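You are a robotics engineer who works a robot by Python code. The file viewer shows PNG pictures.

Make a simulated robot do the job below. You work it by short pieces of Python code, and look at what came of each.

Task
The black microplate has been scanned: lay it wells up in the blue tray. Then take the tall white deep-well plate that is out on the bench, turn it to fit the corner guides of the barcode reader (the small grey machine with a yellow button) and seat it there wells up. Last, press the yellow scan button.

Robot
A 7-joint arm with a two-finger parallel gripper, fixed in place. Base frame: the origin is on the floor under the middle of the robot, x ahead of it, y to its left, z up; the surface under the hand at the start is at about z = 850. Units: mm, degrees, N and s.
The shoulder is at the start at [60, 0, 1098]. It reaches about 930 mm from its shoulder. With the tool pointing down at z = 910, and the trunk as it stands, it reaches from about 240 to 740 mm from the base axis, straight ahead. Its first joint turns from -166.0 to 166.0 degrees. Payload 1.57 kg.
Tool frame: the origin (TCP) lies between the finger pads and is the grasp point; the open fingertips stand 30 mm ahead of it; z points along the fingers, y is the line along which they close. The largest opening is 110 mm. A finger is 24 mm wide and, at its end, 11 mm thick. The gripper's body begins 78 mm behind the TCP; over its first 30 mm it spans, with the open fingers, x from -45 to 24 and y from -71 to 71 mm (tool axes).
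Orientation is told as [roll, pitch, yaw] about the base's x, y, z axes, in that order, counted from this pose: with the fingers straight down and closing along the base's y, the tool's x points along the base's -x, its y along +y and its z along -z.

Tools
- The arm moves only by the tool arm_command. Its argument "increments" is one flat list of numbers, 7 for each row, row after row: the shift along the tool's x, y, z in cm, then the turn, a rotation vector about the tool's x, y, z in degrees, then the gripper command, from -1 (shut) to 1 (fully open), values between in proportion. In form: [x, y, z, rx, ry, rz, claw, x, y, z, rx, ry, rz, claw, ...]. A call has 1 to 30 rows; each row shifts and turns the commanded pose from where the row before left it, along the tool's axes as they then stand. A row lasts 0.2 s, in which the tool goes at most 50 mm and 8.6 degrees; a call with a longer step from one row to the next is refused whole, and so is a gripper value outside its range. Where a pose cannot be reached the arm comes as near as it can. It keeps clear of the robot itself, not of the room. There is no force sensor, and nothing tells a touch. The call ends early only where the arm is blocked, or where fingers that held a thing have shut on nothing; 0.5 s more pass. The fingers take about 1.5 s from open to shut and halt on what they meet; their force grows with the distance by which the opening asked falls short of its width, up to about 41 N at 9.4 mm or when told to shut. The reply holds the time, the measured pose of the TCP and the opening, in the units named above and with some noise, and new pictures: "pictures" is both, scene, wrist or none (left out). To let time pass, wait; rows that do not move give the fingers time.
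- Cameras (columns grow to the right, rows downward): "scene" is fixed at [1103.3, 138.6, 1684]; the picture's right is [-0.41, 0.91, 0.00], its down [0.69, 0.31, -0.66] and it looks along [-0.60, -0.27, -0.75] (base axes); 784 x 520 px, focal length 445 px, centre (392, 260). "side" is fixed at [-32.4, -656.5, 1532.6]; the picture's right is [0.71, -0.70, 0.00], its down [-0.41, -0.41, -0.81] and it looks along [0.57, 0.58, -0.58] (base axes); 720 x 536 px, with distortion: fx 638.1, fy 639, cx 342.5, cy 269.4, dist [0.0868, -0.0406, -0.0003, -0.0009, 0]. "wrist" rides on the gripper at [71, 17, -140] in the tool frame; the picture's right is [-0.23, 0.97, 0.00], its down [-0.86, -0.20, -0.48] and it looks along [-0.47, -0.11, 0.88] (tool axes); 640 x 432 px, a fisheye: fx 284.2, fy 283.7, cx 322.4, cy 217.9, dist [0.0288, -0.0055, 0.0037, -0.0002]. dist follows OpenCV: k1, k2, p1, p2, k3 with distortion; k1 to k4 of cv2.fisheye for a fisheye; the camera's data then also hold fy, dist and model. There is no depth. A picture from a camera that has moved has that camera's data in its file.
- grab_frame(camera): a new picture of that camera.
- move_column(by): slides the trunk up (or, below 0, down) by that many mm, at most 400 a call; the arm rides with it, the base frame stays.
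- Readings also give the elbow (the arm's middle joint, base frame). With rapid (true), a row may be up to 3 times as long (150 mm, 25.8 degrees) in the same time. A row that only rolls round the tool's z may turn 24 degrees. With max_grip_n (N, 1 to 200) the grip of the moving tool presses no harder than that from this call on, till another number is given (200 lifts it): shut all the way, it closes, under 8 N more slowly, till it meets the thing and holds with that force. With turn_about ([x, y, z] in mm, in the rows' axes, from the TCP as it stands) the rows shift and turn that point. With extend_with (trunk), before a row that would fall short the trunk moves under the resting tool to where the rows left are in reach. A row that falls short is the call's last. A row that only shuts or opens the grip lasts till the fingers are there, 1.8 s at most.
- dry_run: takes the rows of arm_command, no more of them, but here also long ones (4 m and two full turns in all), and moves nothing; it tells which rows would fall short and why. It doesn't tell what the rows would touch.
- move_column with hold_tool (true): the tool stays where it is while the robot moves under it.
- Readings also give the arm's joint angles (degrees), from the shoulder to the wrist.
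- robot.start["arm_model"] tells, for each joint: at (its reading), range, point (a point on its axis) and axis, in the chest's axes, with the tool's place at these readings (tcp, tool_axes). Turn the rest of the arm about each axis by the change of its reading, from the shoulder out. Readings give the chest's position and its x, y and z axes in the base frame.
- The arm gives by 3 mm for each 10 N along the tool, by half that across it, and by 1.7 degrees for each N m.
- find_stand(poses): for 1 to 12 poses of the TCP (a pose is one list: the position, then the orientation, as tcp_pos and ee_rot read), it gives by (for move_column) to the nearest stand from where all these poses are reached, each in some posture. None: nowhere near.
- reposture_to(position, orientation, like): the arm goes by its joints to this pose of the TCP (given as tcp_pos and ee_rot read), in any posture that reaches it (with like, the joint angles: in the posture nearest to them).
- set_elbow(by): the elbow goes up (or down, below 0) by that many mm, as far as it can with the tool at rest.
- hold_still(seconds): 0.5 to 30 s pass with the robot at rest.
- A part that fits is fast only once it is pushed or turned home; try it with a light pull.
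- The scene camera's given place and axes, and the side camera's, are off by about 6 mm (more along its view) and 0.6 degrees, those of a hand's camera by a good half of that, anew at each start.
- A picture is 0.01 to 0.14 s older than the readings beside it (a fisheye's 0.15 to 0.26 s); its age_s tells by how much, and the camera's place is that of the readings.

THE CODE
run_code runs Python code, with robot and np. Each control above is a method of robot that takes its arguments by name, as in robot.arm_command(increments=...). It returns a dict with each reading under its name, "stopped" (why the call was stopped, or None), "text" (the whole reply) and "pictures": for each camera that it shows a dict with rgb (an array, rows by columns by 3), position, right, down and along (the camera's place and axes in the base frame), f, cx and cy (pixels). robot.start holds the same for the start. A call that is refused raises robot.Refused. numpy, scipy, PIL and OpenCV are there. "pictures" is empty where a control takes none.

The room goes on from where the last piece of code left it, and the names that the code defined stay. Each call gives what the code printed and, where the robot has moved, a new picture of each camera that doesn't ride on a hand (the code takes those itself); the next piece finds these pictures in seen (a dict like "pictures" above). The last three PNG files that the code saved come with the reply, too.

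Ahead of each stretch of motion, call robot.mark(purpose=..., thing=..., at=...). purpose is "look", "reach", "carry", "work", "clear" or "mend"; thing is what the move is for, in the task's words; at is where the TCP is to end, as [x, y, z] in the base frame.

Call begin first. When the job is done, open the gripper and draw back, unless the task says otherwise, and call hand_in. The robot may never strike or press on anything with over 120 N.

Request:
begin()

```text
The code runs in /workdir/runs/start0.
t: 0.0
tcp_pos: [412.3, -2.6, 1217.4]
ee_rot: [0.0, 0.0, 0.1]
finger_gap: 109.9
joint angles: [0.2, -12.5, 5.4, 95.2, 0.6, 91.9, -0.8]
elbow: [45.6, 1.6, 1409.2]
trunk travel left (down, up): [-505.0, 85.0]
chest position: [-0.5, -0.2, 1097.6]
chest axes: [[1.0, -0.0002, 0.0], [0.0002, 1.0, 0.0], [0.0, 0.0, 1.0]]
at 0 s; pictures: scene, side
```

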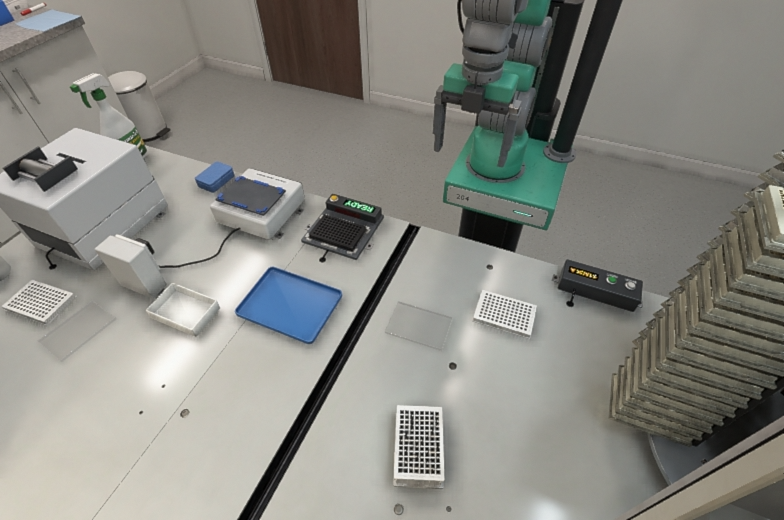

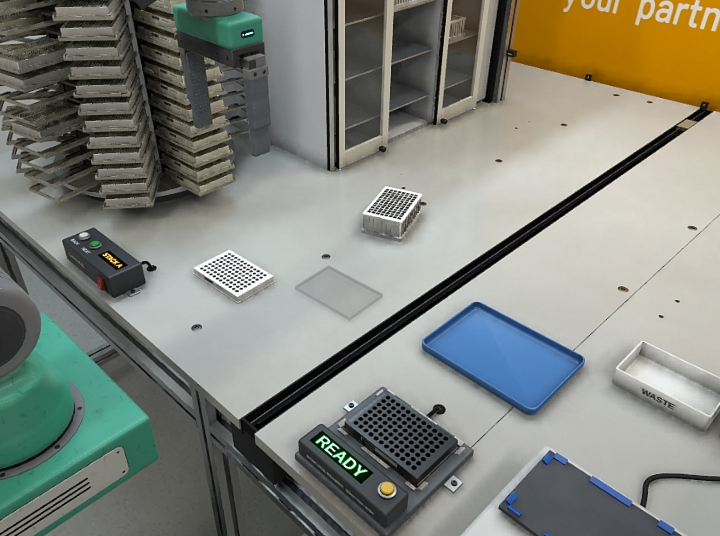

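```python
from PIL import Image
import cv2
print(robot.start.keys())
for k,v in robot.start.items():
    if k!='pictures': print(k,v)
P=robot.start['pictures']
for c,p in P.items():
    print(c,{k:v for k,v in p.items() if k!='rgb'})
w=robot.grab_frame(camera='wrist')
print(w.keys()); print(w['text'])
W0=w['pictures']['wrist']
print({k:v for k,v in W0.items() if k!='rgb'})
def crop(p,box,s,name):
    im=Image.fromarray(p['rgb'] if isinstance(p,dict) else p).crop(box)
    im=im.resize((int(im.width*s),int(im.height*s)),Image.BICUBIC); im.save(name)
crop(W0,(0,0,640,432),2,'w0.png')
crop(P['side'],(280,370,490,536),5,'a.png')
crop(P['scene'],(290,180,400,275),9,'b.png')
```

```text
dict_keys(['stopped', 'text', 't', 'tcp_pos', 'ee_rot', 'finger_gap', 'joint angles', 'elbow', 'trunk travel left (down, up)', 'chest position', 'chest axes', 'pictures', 'arm_model'])
stopped None
text t: 0.0
tcp_pos: [412.3, -2.6, 1217.4]
ee_rot: [0.0, 0.0, 0.1]
finger_gap: 109.9
joint angles: [0.2, -12.5, 5.4, 95.2, 0.6, 91.9, -0.8]
elbow: [45.6, 1.6, 1409.2]
trunk travel left (down, up): [-505.0, 85.0]
chest position: [-0.5, -0.2, 1097.6]
chest axes: [[1.0, -0.0002, 0.0], [0.0002, 1.0, 0.0], [0.0, 0.0, 1.0]]
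t 0.0
tcp_pos [412.3, -2.6, 1217.4]
ee_rot [0.0, 0.0, 0.1]
finger_gap 109.9
joint angles [0.2, -12.5, 5.4, 95.2, 0.6, 91.9, -0.8]
elbow [45.6, 1.6, 1409.2]
trunk travel left (down, up) [-505.0, 85.0]
chest position [-0.5, -0.2, 1097.6]
chest axes [[1.0, -0.0002, 0.0], [0.0002, 1.0, 0.0], [0.0, 0.0, 1.0]]
arm_model {'at': [0.19, -12.46, 5.37, 95.17, 0.58, 91.92, -0.75], 'range': [[-164.0, 164.0], [-84.0, 118.0], [-26.0, 95.0], [2.0, 147.0], [-84.0, 84.0], [-115.0, 115.0], [-172.0, 172.0]], 'point': [[60.0, 0.0, -164.0], [60.0, -0.1, 0.1], [26.3, 0.1, 152.8], [43.8, 0.0, 312.6], [335.3, -1.0, 359.4], [412.5, -2.0, 362.0], [412.5, -2.0, 292.0]], 'axis': [[0.0, 0.0, -1.0], [0.0033, 1.0, 0.0], [0.0033, 1.0, 0.0], [0.0033, 1.0, 0.0], [0.0334, -0.0001, -0.9994], [0.0134, 0.9999, 0.0004], [-0.0001, 0.0004, -1.0]], 'slides': [False, False, False, False, False, False, False], 'tcp': [412.5, -1.9, 119.0], 'tool_axes': [[-1.0, 0.0002, 0.0001], [0.0002, 1.0, 0.0004], [-0.0001, 0.0004, -1.0]]}
scene {'position': array([1103.3,  138.6, 1684. ]), 'right': array([-0.408,  0.913,  0.   ]), 'down': array([ 0.685 ,  0.3061, -0.6612]), 'along': array([-0.6036, -0.2697, -0.7502]), 'f': 445.4, 'cx': 392.0, 'cy': 260.0, 'age_s': 0.028}
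wrist {'position': array([ 340.1,   14.7, 1356.6]), 'right': array([2.269e-01, 9.739e-01, 4.000e-04]), 'down': array([ 0.8552, -0.1994,  0.4785]), 'along': array([ 0.4661, -0.1083, -0.878 ]), 'f': 284.2, 'cx': 322.4, 'cy': 217.9, 'fy': 283.7, 'dist': array([ 0.0288, -0.0055,  0.0037, -0.0002]), 'model': 'fisheye', 'age_s': 0.224}
side {'position': array([ -32.4, -656.5, 1532.6]), 'right': array([ 0.71  , -0.7042,  0.    ]), 'down': array([-0.4095, -0.4129, -0.8135]), 'along': array([ 0.5729,  0.5776, -0.5815]), 'f': 638.1, 'cx': 342.5, 'cy': 269.4, 'fy': 639.0, 'dist': array([ 0.0868, -0.0406, -0.0003, -0.0009,  0.    ]), 'model': 'radial', 'age_s': 0.043}
dict_keys(['stopped', 'text', 'taken', 'pictures'])
taken
{'position': array([ 340.1,   14.7, 1356.6]), 'right': array([2.269e-01, 9.739e-01, 4.000e-04]), 'down': array([ 0.8552, -0.1994,  0.4785]), 'along': array([ 0.4661, -0.1083, -0.878 ]), 'f': 284.2, 'cx': 322.4, 'cy': 217.9, 'fy': 283.7, 'dist': array([ 0.0288, -0.0055,  0.0037, -0.0002]), 'model': 'fisheye', 'age_s': 0.224}
at 0 s; pictures: w0.png, a.png, b.png
```

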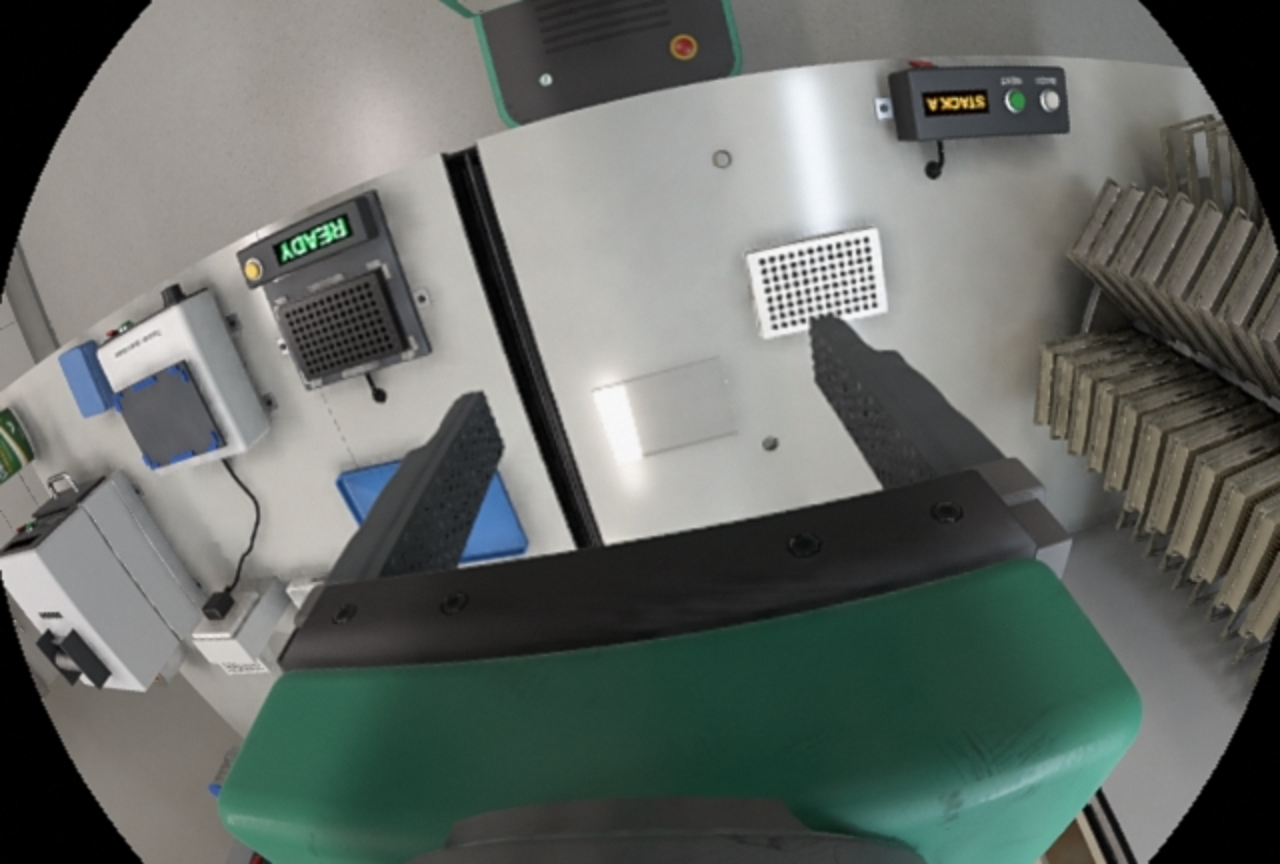

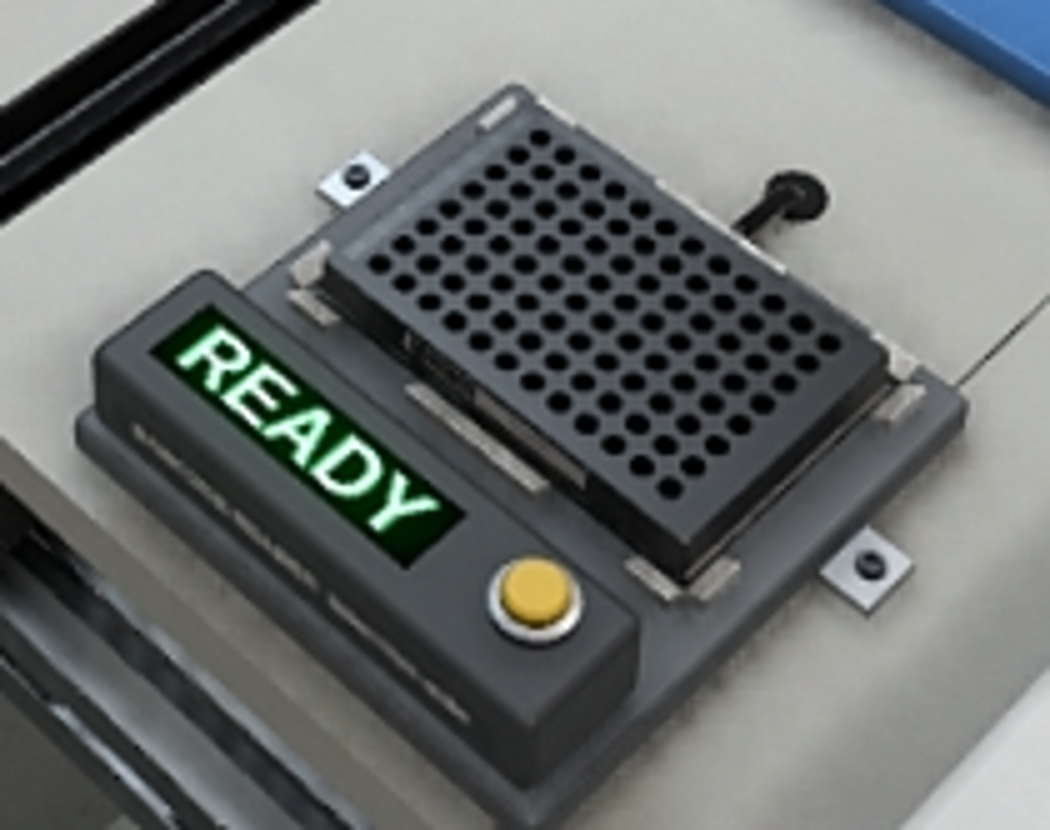

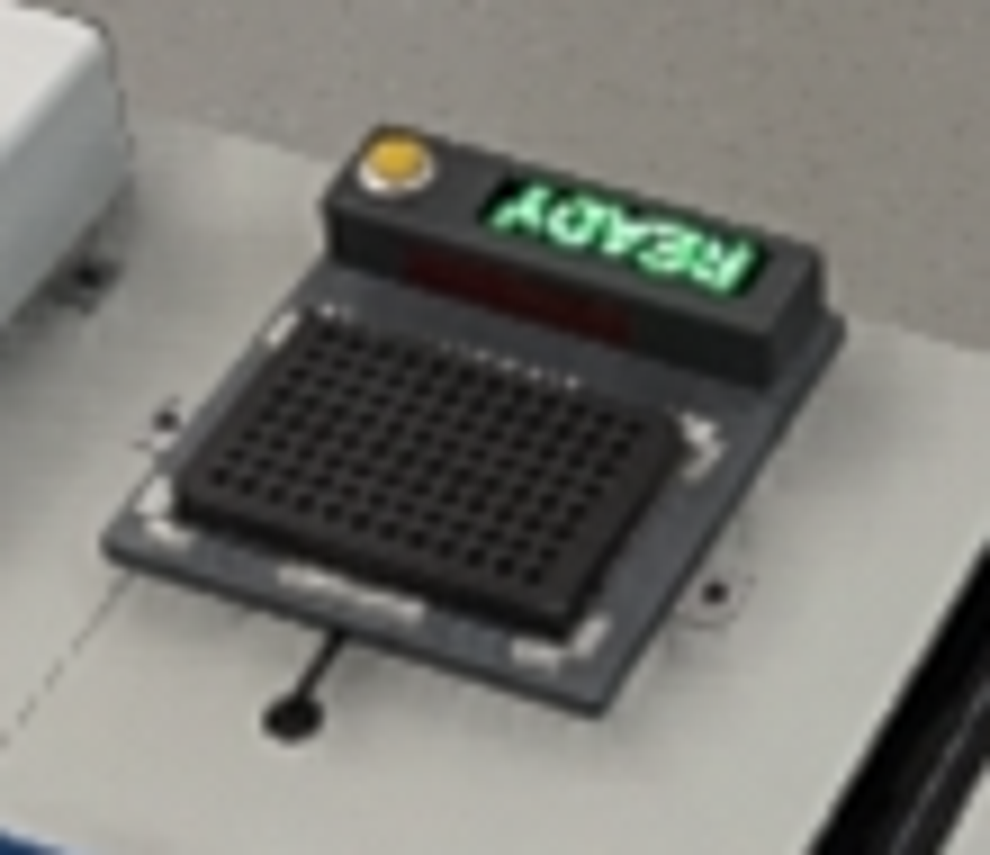

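```python
from scipy.spatial.transform import Rotation as Rot
from scipy.optimize import least_squares
def avg(cam,n=8):
    fr=[robot.grab_frame(camera=cam)['pictures'][cam] for _ in range(n)]
    p=dict(fr[-1]); p['rgb']=np.clip(np.mean([f['rgb'].astype(float) for f in fr],0),0,255).astype(np.uint8)
    for k in ['position','right','down','along']:
        p[k]=np.mean([f[k] for f in fr],0)
    return p
def camR(p):
    R=np.array([p['right'],p['down'],p['along']]); u,s,v=np.linalg.svd(R); return u@v
def Kof(p): return np.array([[p['f'],0,p['cx']],[0,p.get('fy',p['f']),p['cy']],[0,0,1.]])
def proj(p,X):
    X=np.atleast_2d(X).astype(float); c=(X-p['position'])@camR(p).T
    if p.get('model')=='fisheye':
        r=np.hypot(c[:,0],c[:,1]); th=np.arctan2(r,c[:,2]); k=p['dist']
        td=th*(1+k[0]*th**2+k[1]*th**4+k[2]*th**6+k[3]*th**8)
        s=td/np.maximum(r,1e-9)
        return np.stack([p['f']*c[:,0]*s+p['cx'],p['fy']*c[:,1]*s+p['cy']],1)
    d=p.get('dist',np.zeros(5))
    return cv2.projectPoints(c.reshape(-1,1,3),np.zeros(3),np.zeros(3),Kof(p),np.array(d,float))[0].reshape(-1,2)
def ray(p,uv):
    uv=np.atleast_2d(uv).astype(float).reshape(-1,1,2)
    if p.get('model')=='fisheye': n=cv2.fisheye.undistortPoints(uv,Kof(p),np.array(p['dist'],float))
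    else: n=cv2.undistortPoints(uv,Kof(p),np.array(p.get('dist',np.zeros(5)),float))
    n=n.reshape(-1,2); d=np.c_[n,np.ones(len(n))]@camR(p); return d/np.linalg.norm(d,axis=1)[:,None]
def onz(p,uv,z):
    d=ray(p,uv); t=(z-p['position'][2])/d[:,2]; return p['position']+d*t[:,None]
def tri(obs):
    A=np.zeros((3,3));b=np.zeros(3)
    for p,uv in obs:
        d=ray(p,uv)[0];M=np.eye(3)-np.outer(d,d);A+=M;b+=M@p['position']
    X=np.linalg.solve(A,b)
    return X,[np.round(proj(p,X)[0]-uv,1) for p,uv in obs]
np.set_printoptions(precision=2,suppress=True)
S0=avg('scene');D0=avg('side');W0=avg('wrist')
crop(D0,(350,175,435,250),11,'a.png')
crop(S0,(380,395,460,500),9,'b.png')
crop(W0,(105,85,225,210),8,'c.png')
```

```text
at 0 s; pictures: a.png, b.png, c.png
```

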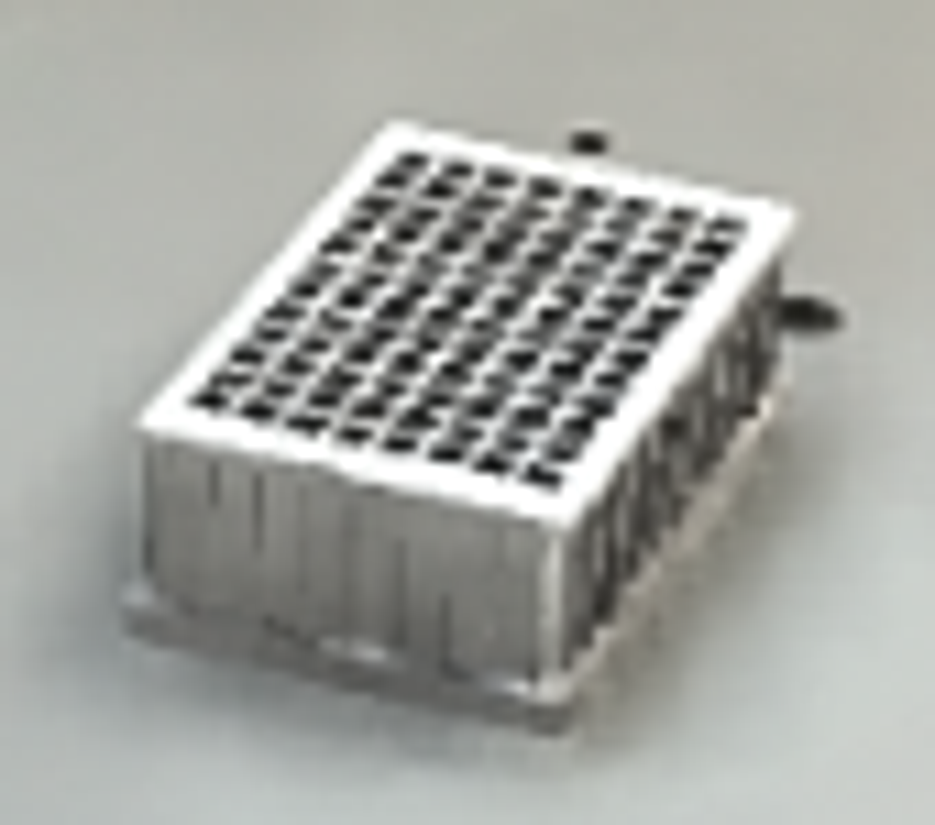

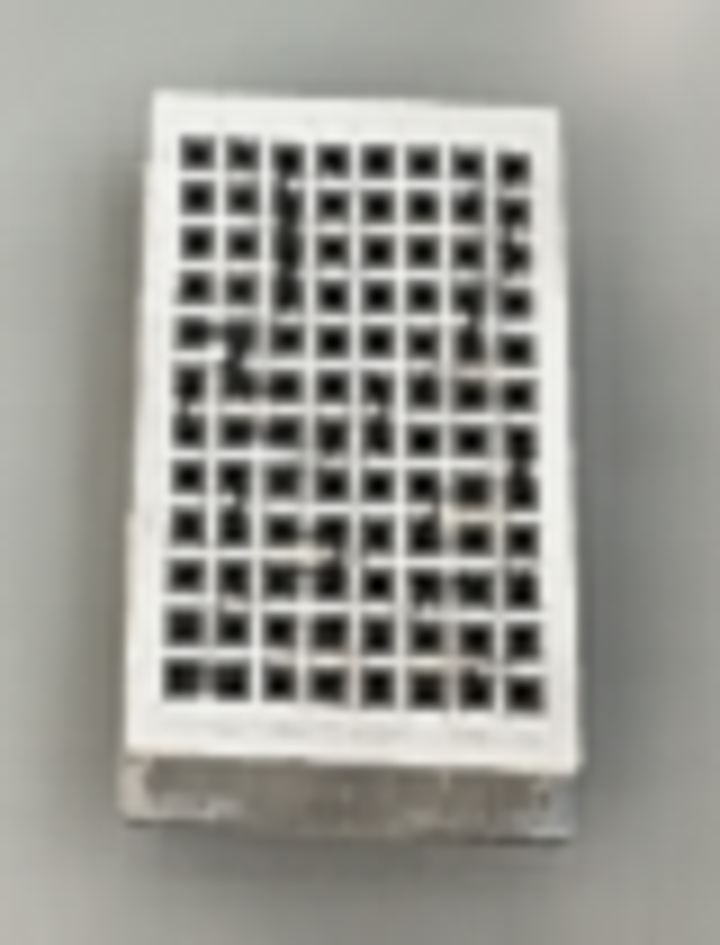

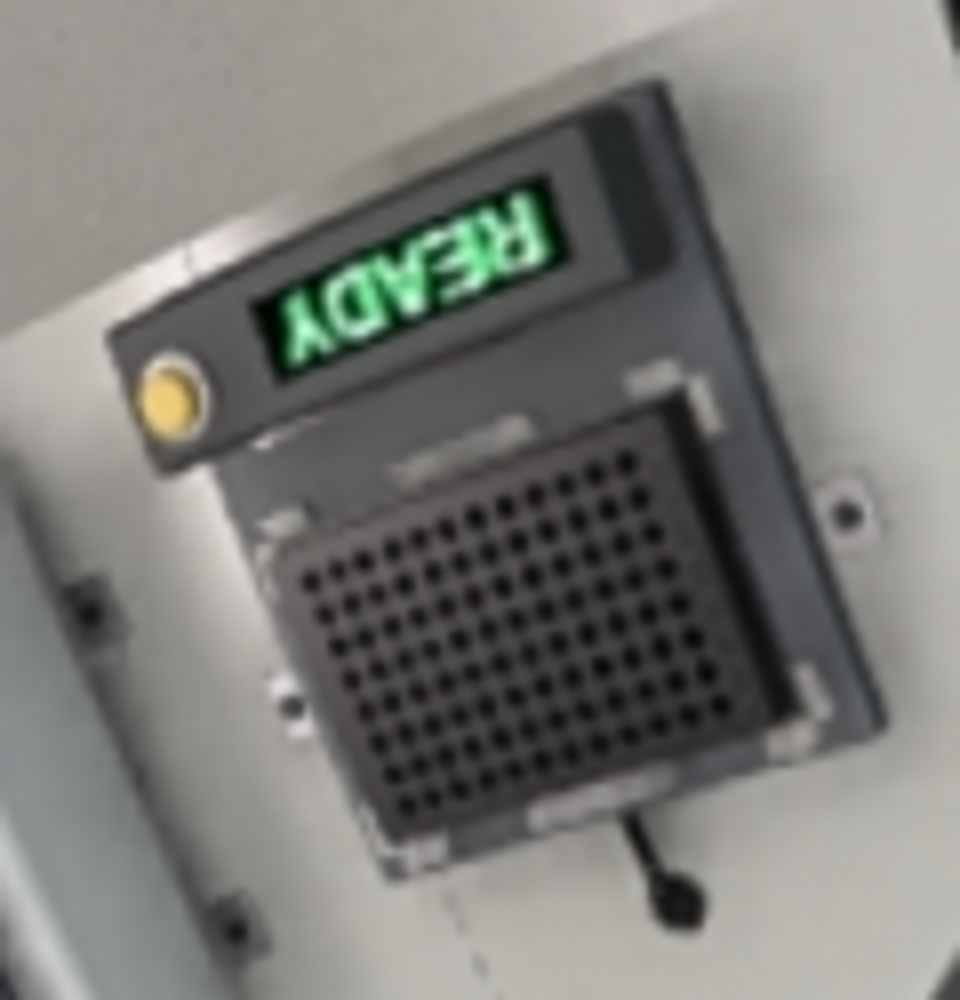

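```python
def cp(box,s,pts): return np.array(pts,float)/s+np.array(box[:2])-0.5
# black plate corner wells: order: (near robot,+y), (near robot,-y), (far,-y), (far,+y)
bD=cp((280,370),5,[(380,264),(670,488),(828,343),(540,137)])
bW=cp((105,85),8,[(627,462),(311,580),(406,807),(721,705)])
bS=cp((290,180),9,[(632,428),(325,337),(220,478),(533,577)])
for i in range(4): print(tri([(D0,bD[i]),(W0,bW[i]),(S0,bS[i])]), tri([(D0,bD[i]),(W0,bW[i])])[0])
print('button',tri([(D0,cp((280,370),5,(536,591))),(W0,cp((105,85),8,(168,402))),(S0,cp((290,180),9,(396,156)))]))
print('screw+',tri([(D0,cp((280,370),5,(357,176))),(W0,cp((105,85),8,(847,514))),(S0,cp((290,180),9,(715,593)))]))
print('screw-',tri([(D0,cp((280,370),5,(870,565))),(W0,cp((105,85),8,(293,707))),(S0,cp((290,180),9,(166,421)))]))
print('grommet',tri([(D0,cp((280,370),5,(798,196))),(W0,cp((105,85),8,(680,902))),(S0,cp((290,180),9,(293,717)))]))
dD=cp((350,175),11,[(137,425),(560,525),(797,208),(390,122)])
dS=cp((380,395),9,[(558,108),(155,92),(128,752),(582,772)])
for i in range(4): print('dw',tri([(D0,dD[i]),(S0,dS[i])]))
crop(D0,(410,290,600,425),5,'a.png')
crop(S0,(225,255,355,355),8,'b.png')
crop(D0,(180,235,400,345),5,'c.png')
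```

```text
(array([ 383.5 , -265.5 ,  875.63]), [array([2.1, 0.9]), array([-3. ,  1.5]), array([3.1, 1.1])]) [ 383.67 -260.54  872.62]
(array([ 384.32, -365.15,  874.39]), [array([2.8, 1.8]), array([-2.2,  2. ]), array([3.4, 0.9])]) [ 383.49 -359.99  872.77]
(array([ 447.61, -364.58,  874.41]), [array([2.6, 1.4]), array([-1.8,  1.7]), array([3. , 0.8])]) [ 446.77 -360.17  873.11]
(array([ 446.75, -264.96,  875.25]), [array([1.7, 1. ]), array([-2.5,  1.6]), array([3., 1.])]) [ 446.76 -260.51  872.9 ]
button (array([ 327.51, -370.71,  895.86]), [array([2.9, 1.5]), array([-2.9,  1.8]), array([3.2, 1.3])])
screw+ (array([ 414.61, -225.62,  854.58]), [array([1.5, 0.7]), array([-2.7,  1.4]), array([2.8, 1. ])])
screw- (array([ 416.2 , -404.25,  852.66]), [array([2.8, 1.6]), array([-1.9,  1.7]), array([3.1, 1. ])])
grommet (array([ 500.49, -314.51,  848.99]), [array([1.4, 1.1]), array([-2.1,  1.7]), array([2.8, 1. ])])
dw (array([757.03,  84.11, 894.4 ]), [array([0.4, 0.1]), array([ 0.4, -0.1])])
dw (array([786.41,   8.6 , 893.51]), [array([1. , 0.2]), array([ 1. , -0.2])])
dw (array([903.98,  53.64, 892.97]), [array([0.4, 0.1]), array([ 0.5, -0.1])])
dw (array([873.86, 130.25, 893.58]), [array([0., 0.]), array([ 0., -0.])])
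at 0 s; pictures: a.png, b.png, c.png
```

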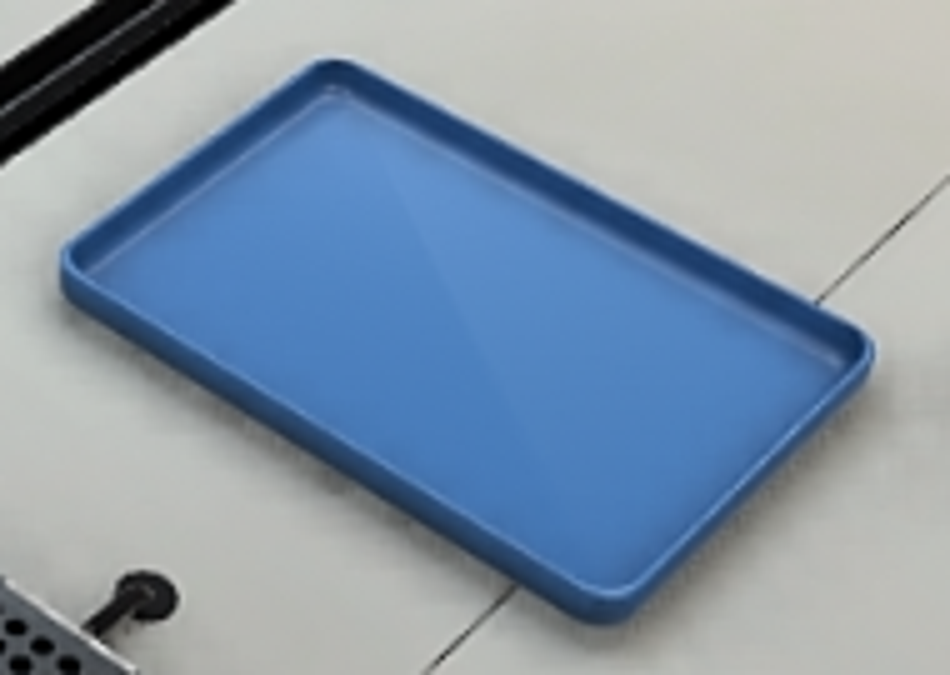

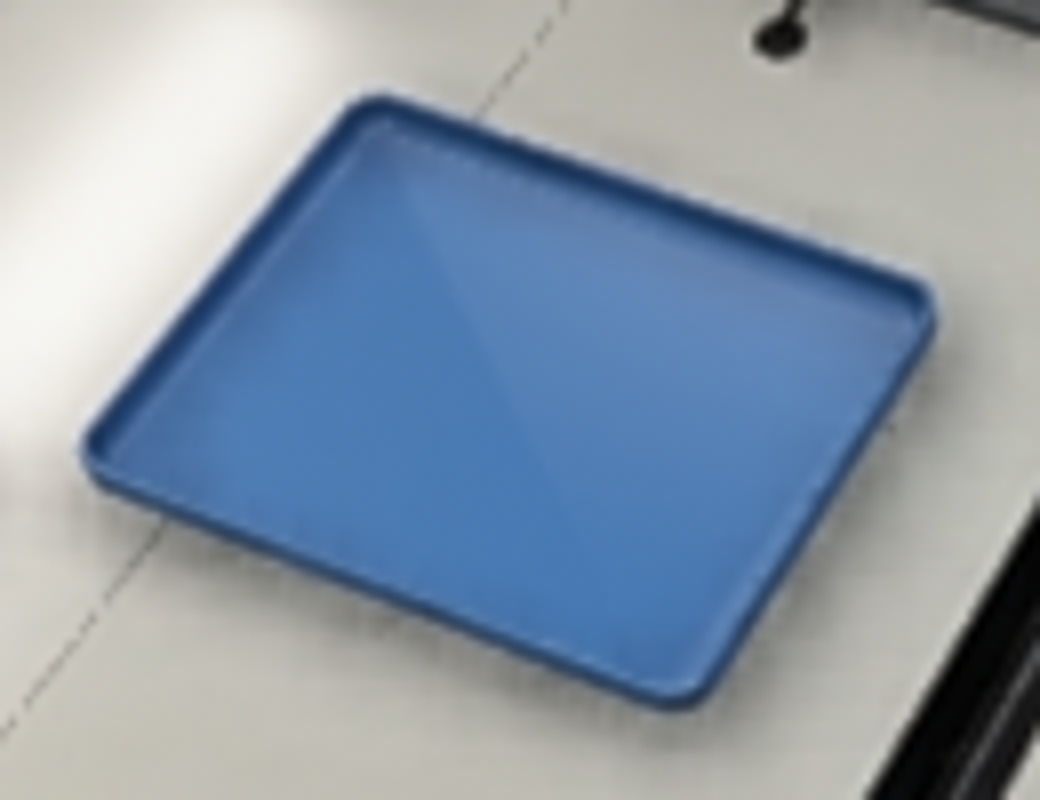

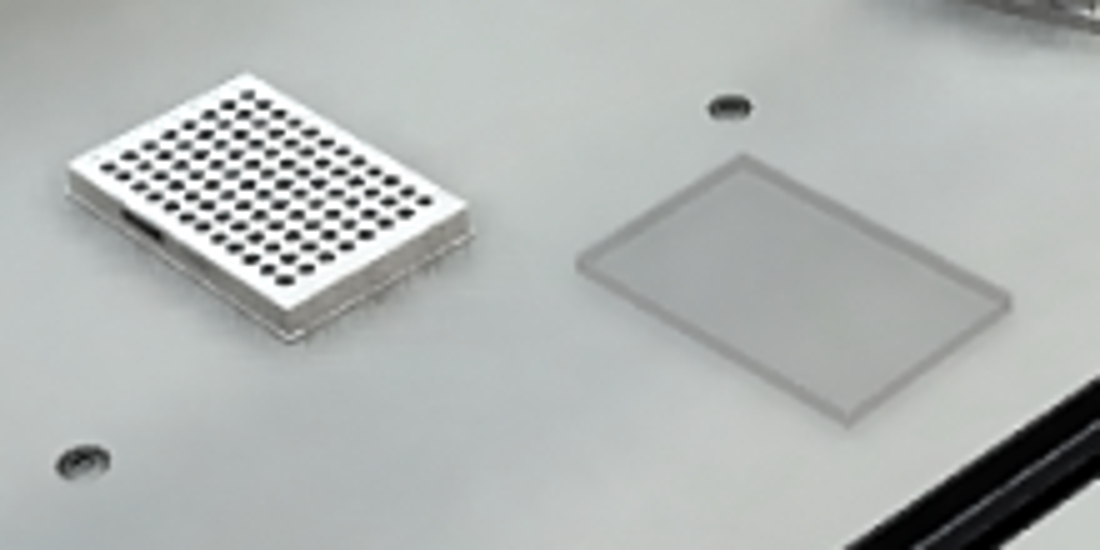

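```python
crop(D0,(165,0,295,170),6,'a.png')
crop(S0,(420,50,550,180),8,'b.png')
crop(W0,(150,140,540,320),3.5,'c.png')
for pitch in [-15,-20,-25,-30]:
    for z in [895]:
        try:
            r=robot.find_stand(poses=[[820,65,z,0,pitch,21],[820,65,z+70,0,pitch,21]]); print(pitch,r['text'])
        except Exception as e: print(e)
```

```text
-15 by: None
-20 by: None
-25 by: None
-30 by: 0.0
at 0 s; pictures: scene, side, a.png, b.png, c.png
```

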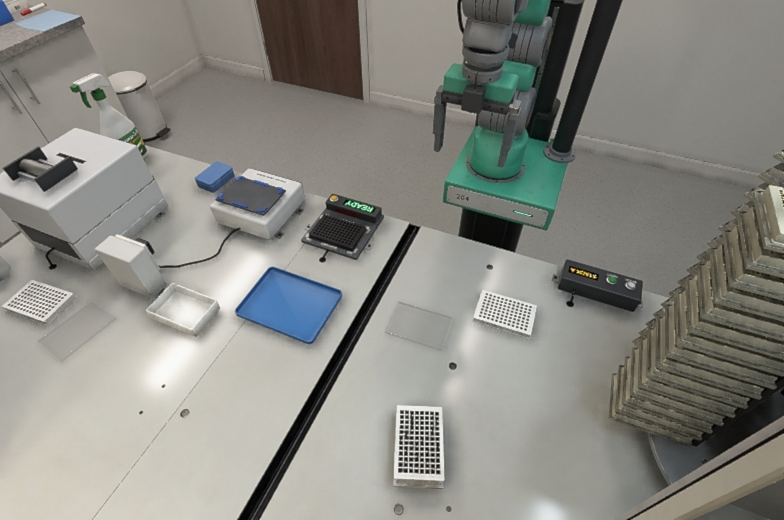

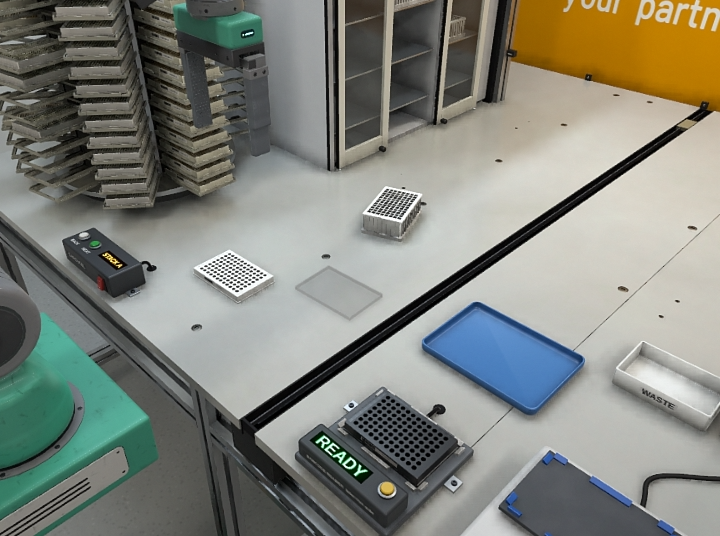

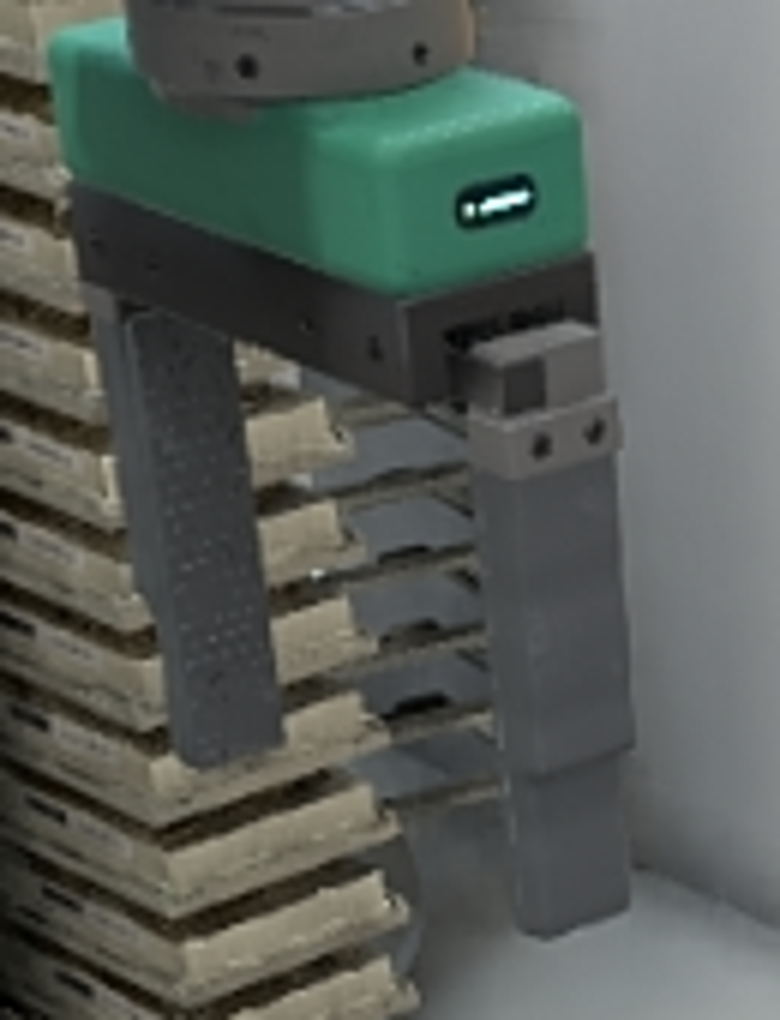

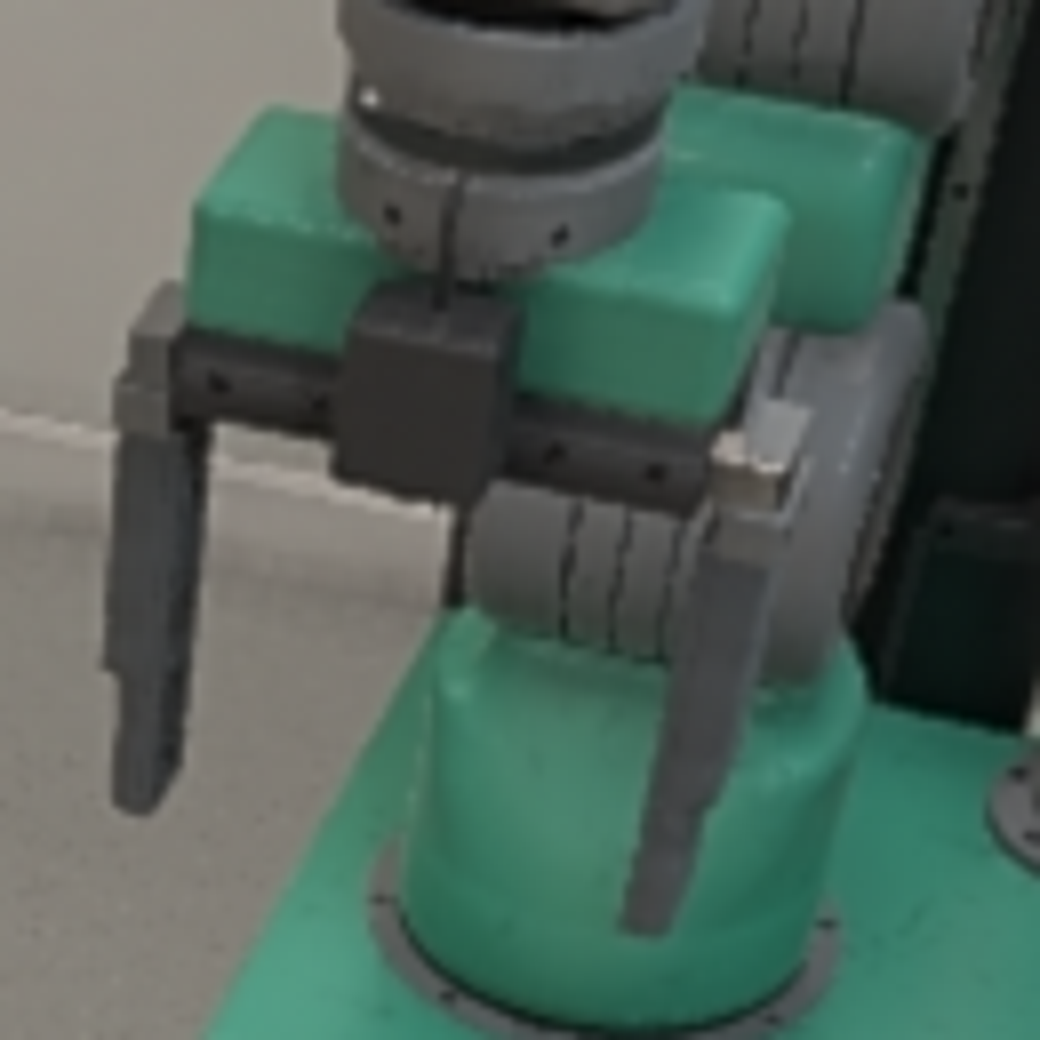

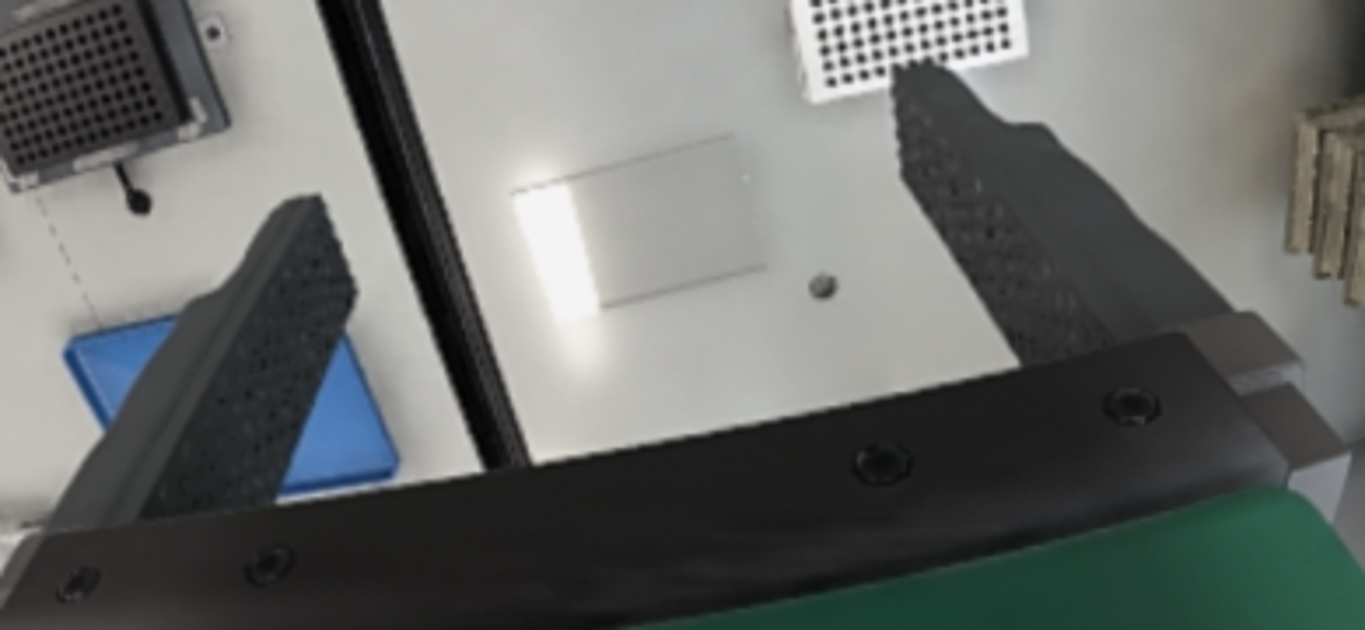

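```python
from scipy import ndimage as ndi
R0=np.diag([-1.,1,-1])
def Rtool(rpy): return Rot.from_euler('xyz',rpy,degrees=True).as_matrix()@R0
def rpyof(R): return Rot.from_matrix(R@R0.T).as_euler('xyz',degrees=True)
G=np.array([[(i-5.5)*9,(j-3.5)*9,0] for i in range(12) for j in range(8)])
def gridpts(pose,g=None):
    g=G if g is None else g
    e=list(pose[3:])+[0,0]
    return g@Rot.from_euler('xyz',[e[1],e[2],e[0]],degrees=True).as_matrix().T+np.array(pose[:3])
def gray(p): return p['rgb'].astype(float).mean(2)
def samp(g,uv): return ndi.map_coordinates(g,[uv[:,1],uv[:,0]],order=3,mode='nearest')
def wells(p,pose,iters=4):
    # refine each well centre by dark centroid in the plate's plane
    g=ndi.spline_filter(gray(p)); o=np.array([[a,b,0] for a in np.arange(-4.5,4.6,.5) for b in np.arange(-4.5,4.6,.5) if np.hypot(a,b)<=4.6])
    C=G.copy()
    for it in range(iters):
        X=gridpts(pose,(C[:,None]+o[None]).reshape(-1,3)); uv=proj(p,X)
        v=ndi.map_coordinates(g,[uv[:,1],uv[:,0]],order=3,prefilter=False,mode='nearest').reshape(96,-1)
        hi=np.percentile(v,75,axis=1)[:,None]; lo=v.min(1)[:,None]
        w=np.clip((hi*0.8+lo*0.2)-v,0,None)+1e-9
        C=C+(w@o)/w.sum(1)[:,None]
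    r=np.linalg.norm(o,axis=1)
    con=v[:,r>4].mean(1)-v[:,r<1.5].mean(1)
    return proj(p,gridpts(pose,C)),C-G,con
def fitpose(p,idx,uv,pose0,free=(0,1,2,3)):
    pose0=np.array(pose0,float);free=list(free)
    def f(x):
        q=pose0.copy();q[free]=x; return (proj(p,gridpts(q)[idx])-uv).ravel()
    r=least_squares(f,pose0[free],loss='soft_l1',f_scale=.3); q=pose0.copy();q[free]=r.x
    return q,r.fun.reshape(-1,2)
def track(p,pose,mask=None,free=(0,1,2,3),thr=1.2):
    for k in range(3):
        uv,d,con=wells(p,pose)
        m=np.ones(96,bool) if mask is None else mask.copy()
        ok=m&(con>0.5*np.percentile(con[m],70))&(np.linalg.norm(d,axis=1)<(3 if k==0 else thr))
        pose,res=fitpose(p,np.where(ok)[0],uv[ok],pose,free)
    return pose,np.where(ok)[0],uv[ok],res.std()
obs={}
ci=[0,88,95,7] # with yaw -90: local x=-Y, local y=+X
for n,p,b in [('D',D0,bD),('W',W0,bW),('S',S0,bS)]:
    q,res=fitpose(p,ci,b,[415,-312,874,-90]); q,idx,uv,s=track(p,q); print('black',n,q,len(idx),s); obs['b'+n]=(idx,uv)
wD=cp((180,235),5,[(108,167),(285,280),(425,201),(247,95)])
wW=cp((0,0),2,[(866,240),(762,262),(774,327),(877,305)])
for n,p,b in [('D',D0,wD),('W',W0,wW)]:
    q,res=fitpose(p,ci,b,[480,100,864,-90]); q,idx,uv,s=track(p,q); print('white',n,q,len(idx),s); obs['w'+n]=(idx,uv)
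eS=cp((380,395),9,[(197,155),(182,679),(522,693),(513,168)])
eD=cp((350,175),11,[(543,477),(727,222),(410,160),(210,401)])
for n,p,b in [('D',D0,eD),('S',S0,eS)]:
    q,res=fitpose(p,ci,b,[830,69,894,21]); q,idx,uv,s=track(p,q); print('deep',n,q,len(idx),s); obs['d'+n]=(idx,uv)
crop(S0,(440,255,550,380),8,'a.png')
crop(W0,(340,60,490,240),6,'b.png')
```

```text
black D [ 413.51 -312.85  877.    -89.92] 96 0.05839600404664012
black W [ 414.67 -310.18  871.99  -90.09] 96 0.0553192793971606
black S [ 420.02 -320.47  880.47  -89.04] 96 0.06562185587538626
white D [483.75 143.44 862.48 -87.89] 96 0.08326247604994946
white W [485.57 144.61 858.73 -88.11] 93 0.07611525831336684
deep D [830.25  69.74 893.88  20.92] 77 0.1527278387052786
deep S [832.45  68.61 898.36  21.56] 95 0.12987334674205406
at 0 s; pictures: a.png, b.png
```

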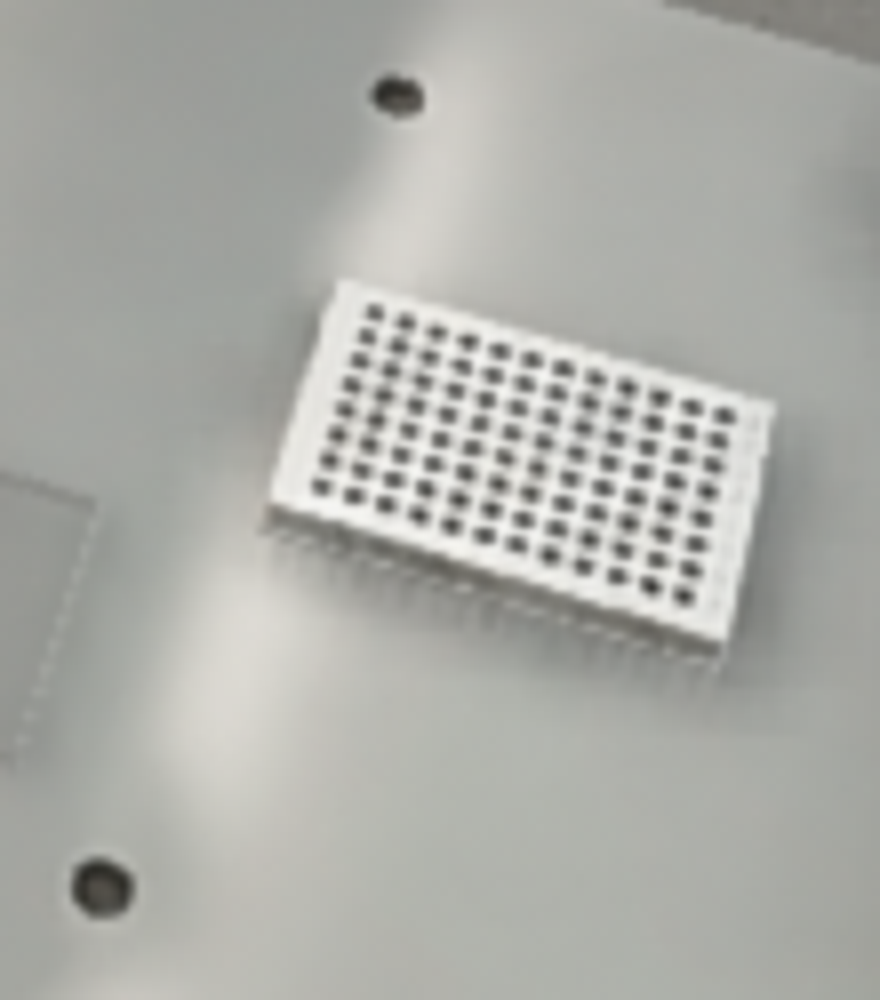

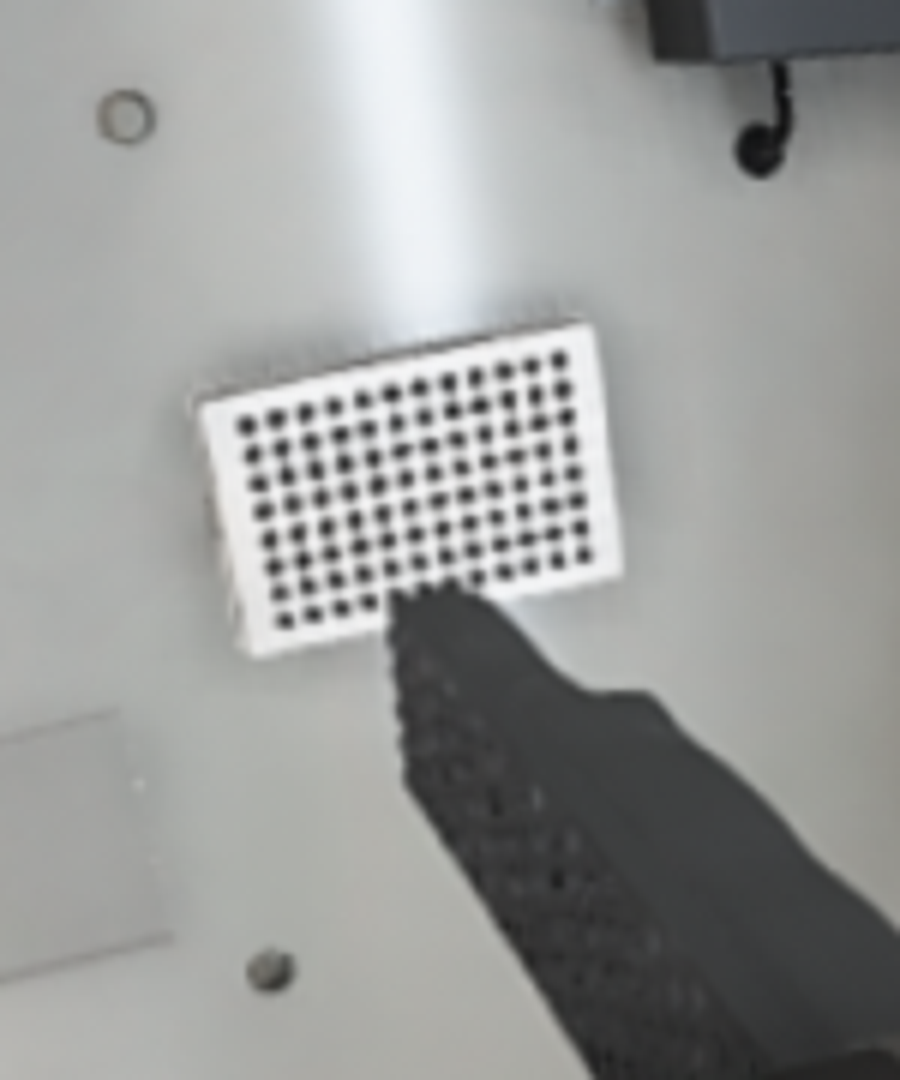

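```python
wS=cp((440,255),8,[(724,415),(374,313),(322,486),(684,596)])
q,res=fitpose(S0,ci,wS,[480,140,864,-90]); q,idx,uv,s=track(S0,q); print(q,len(idx),s); obs['wS']=(idx,uv)
T0=(np.array(robot.start['tcp_pos']),Rtool(robot.start['ee_rot']))
w_=P['wrist']
camt=T0[1].T@(w_['position']-T0[0]); camRt=camR(w_)@T0[1]
print(camt,camRt, W0['position'])
def toolof(w):
    R=camR(w).T@camRt; return w['position']-R@camt,R
def adj(p,x):
    R=camR(p); q=dict(p); q['position']=p['position']+R.T@x[:3]
    R2=Rot.from_rotvec(np.radians(x[3:6])).as_matrix()@R
    q['right'],q['down'],q['along']=R2; return q
frames={'D':D0,'S':S0,'W0':W0}
gobs=[('D','b',*obs['bD']),('S','b',*obs['bS']),('W0','b',*obs['bW']),('D','w',*obs['wD']),('S','w',*obs['wS']),('W0','w',*obs['wW']),('D','d',*obs['dD']),('S','d',*obs['dS'])]
pobs=[('D','btn',cp((280,370),5,(536,591))),('W0','btn',cp((105,85),8,(167,402))),('S','btn',cp((290,180),9,(396,155))),
('D','h1',cp((180,235),5,(83,463))),('S','h1',cp((440,255),8,(398,96))),('W0','h1',cp((340,60),6,(127,117))),
('D','h2',cp((180,235),5,(730,107))),('S','h2',cp((440,255),8,(103,888))),('W0','h2',cp((340,60),6,(270,970)))]
fobs=[]
for X,u in [((12,-55,30),(321,194)),((-12,-55,30),(357,297)),((12,55,30),(892,66)),((-12,55,30),(902,177))]: fobs.append(('W0',T0[0]+T0[1]@X,cp((150,140),3.5,u)))
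for X,u in [((12,55,30),(195,770)),((-12,55,30),(283,745)),((12,-66,30),(540,940)),((-12,-66,30),(632,908))]: fobs.append(('D',T0[0]+T0[1]@X,cp((165,0),6,u)))
for X,u in [((-12,-55,30),(152,815)),((-12,-66,30),(112,808)),((12,-55,30),(183,765)),((-12,55,30),(620,932)),((-12,66,30),(668,938))]: fobs.append(('S',T0[0]+T0[1]@X,cp((420,50),8,u)))
par={'D':np.zeros(6),'S':np.zeros(6),'W':np.zeros(6),'b':np.array([415,-311,874,-90.]),'w':np.array([484,144,862,-88.]),'d':np.array([830,69,894,21.]),
'btn':np.array([327,-368,895.]),'h1':onz(D0,pobs[3][2],850)[0],'h2':onz(D0,pobs[6][2],850)[0]}
def cams(pp):
    C={}
    for k,f in frames.items():
        if k[0]=='W':
            C[k]=adj(f,pp['W'])
            if k in pp: C[k]=adj(C[k],pp[k])
        else: C[k]=adj(f,pp[k])
    return C
def BA(verbose=True):
    global par
    ks=list(par); sz=np.cumsum([0]+[len(par[k]) for k in ks])
    un=lambda x:{k:x[sz[i]:sz[i+1]] for i,k in enumerate(ks)}
    def f(x):
        pp=un(x);C=cams(pp);r=[pp['D']/[4,4,7,.4,.4,.4],pp['S']/[4,4,7,.4,.4,.4],pp['W']/[2.2,2.2,3.5,.25,.25,.25]]
        for k in pp:
            if k[0]=='W' and k!='W': r.append(pp[k]/[.35,.35,.35,.07,.07,.07])
        for c,o,idx,uv in gobs: r.append((proj(C[c],gridpts(pp[o])[idx])-uv).ravel()/0.4)
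        for c,o,uv in pobs: r.append((proj(C[c],pp[o])[0]-uv)/0.4)
        for c,X,uv in fobs: r.append((proj(C[c],X)[0]-uv)/0.9)
        return np.concatenate(r)
    r=least_squares(f,np.concatenate([par[k] for k in ks])); par=un(r.x)
    sd=un(np.sqrt(np.diag(np.linalg.inv(r.jac.T@r.jac))))
    C=cams(par)
    if verbose:
        for k in ks: print(k,par[k],'+-',sd[k])
        for c,o,idx,uv in gobs: e=proj(C[c],gridpts(par[o])[idx])-uv; print(c,o,e.mean(0),e.std().round(2))
        print([(c,o,(proj(C[c],par[o])[0]-uv).round(1).tolist()) for c,o,uv in pobs])
        print([(c,(proj(C[c],X)[0]-uv).round(1).tolist()) for c,X,uv in fobs])
    return C
C=BA()
```

```text
[483.94 135.72 870.88 -87.05] 96 0.05791415170985088
[  72.17   17.43 -139.2 ] [[-0.23  0.97 -0.  ]
 [-0.85 -0.2  -0.48]
 [-0.47 -0.11  0.88]] [ 340.1   14.7 1356.6]
D [ 0.46  1.06  3.   -0.1  -0.01 -0.19] +- [1.91 1.47 1.03 0.09 0.12 0.11]
S [ 0.8   0.78  3.93  0.22 -0.43 -0.88] +- [1.87 2.33 0.9  0.14 0.11 0.12]
W [-2.11  0.79 -3.36  0.17 -0.16 -0.01] +- [0.51 0.54 0.62 0.12 0.11 0.12]
b [ 415.37 -310.89  875.25  -90.09] +- [0.98 0.68 0.67 0.15]
w [485.62 143.72 863.34 -88.06] +- [0.78 0.62 0.65 0.15]
d [833.13  70.91 892.85  20.66] +- [0.79 1.1  0.85 0.16]
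btn [ 327.13 -365.93  896.19] +- [1.16 0.85 0.96]
h1 [360.58  77.05 849.1 ] +- [0.86 0.8  1.02]
h2 [650.19  76.45 849.15] +- [0.97 0.96 1.03]
D b [0. 0.] 0.05
S b [ 0. -0.] 0.06
W0 b [-0.  0.] 0.06
D w [ 0. -0.] 0.08
S w [-0.  0.] 0.06
W0 w [ 0. -0.] 0.08
D d [-0. -0.] 0.16
S d [-0.  0.] 0.13
[('D', 'btn', [-0.0, -0.0]), ('W0', 'btn', [-0.2, -0.0]), ('S', 'btn', [0.0, 0.3]), ('D', 'h1', [0.0, 0.1]), ('S', 'h1', [0.1, -0.1]), ('W0', 'h1', [-0.0, 0.1]), ('D', 'h2', [-0.1, 0.3]), ('S', 'h2', [-0.1, -0.1]), ('W0', 'h2', [0.3, 0.3])]
[('W0', [-0.2, -1.0]), ('W0', [1.1, -0.6]), ('W0', [-1.3, -0.0]), ('W0', [-0.3, 1.5]), ('D', [-0.1, -0.1]), ('D', [0.2, -0.9]), ('D', [-0.0, 0.0]), ('D', [-0.2, -0.6]), ('S', [0.5, 0.3]), ('S', [-0.0, -0.2]), ('S', [0.8, -0.4]), ('S', [-0.1, -0.4]), ('S', [-0.1, 0.3])]
at 0 s; pictures: none, as the robot has not moved
```

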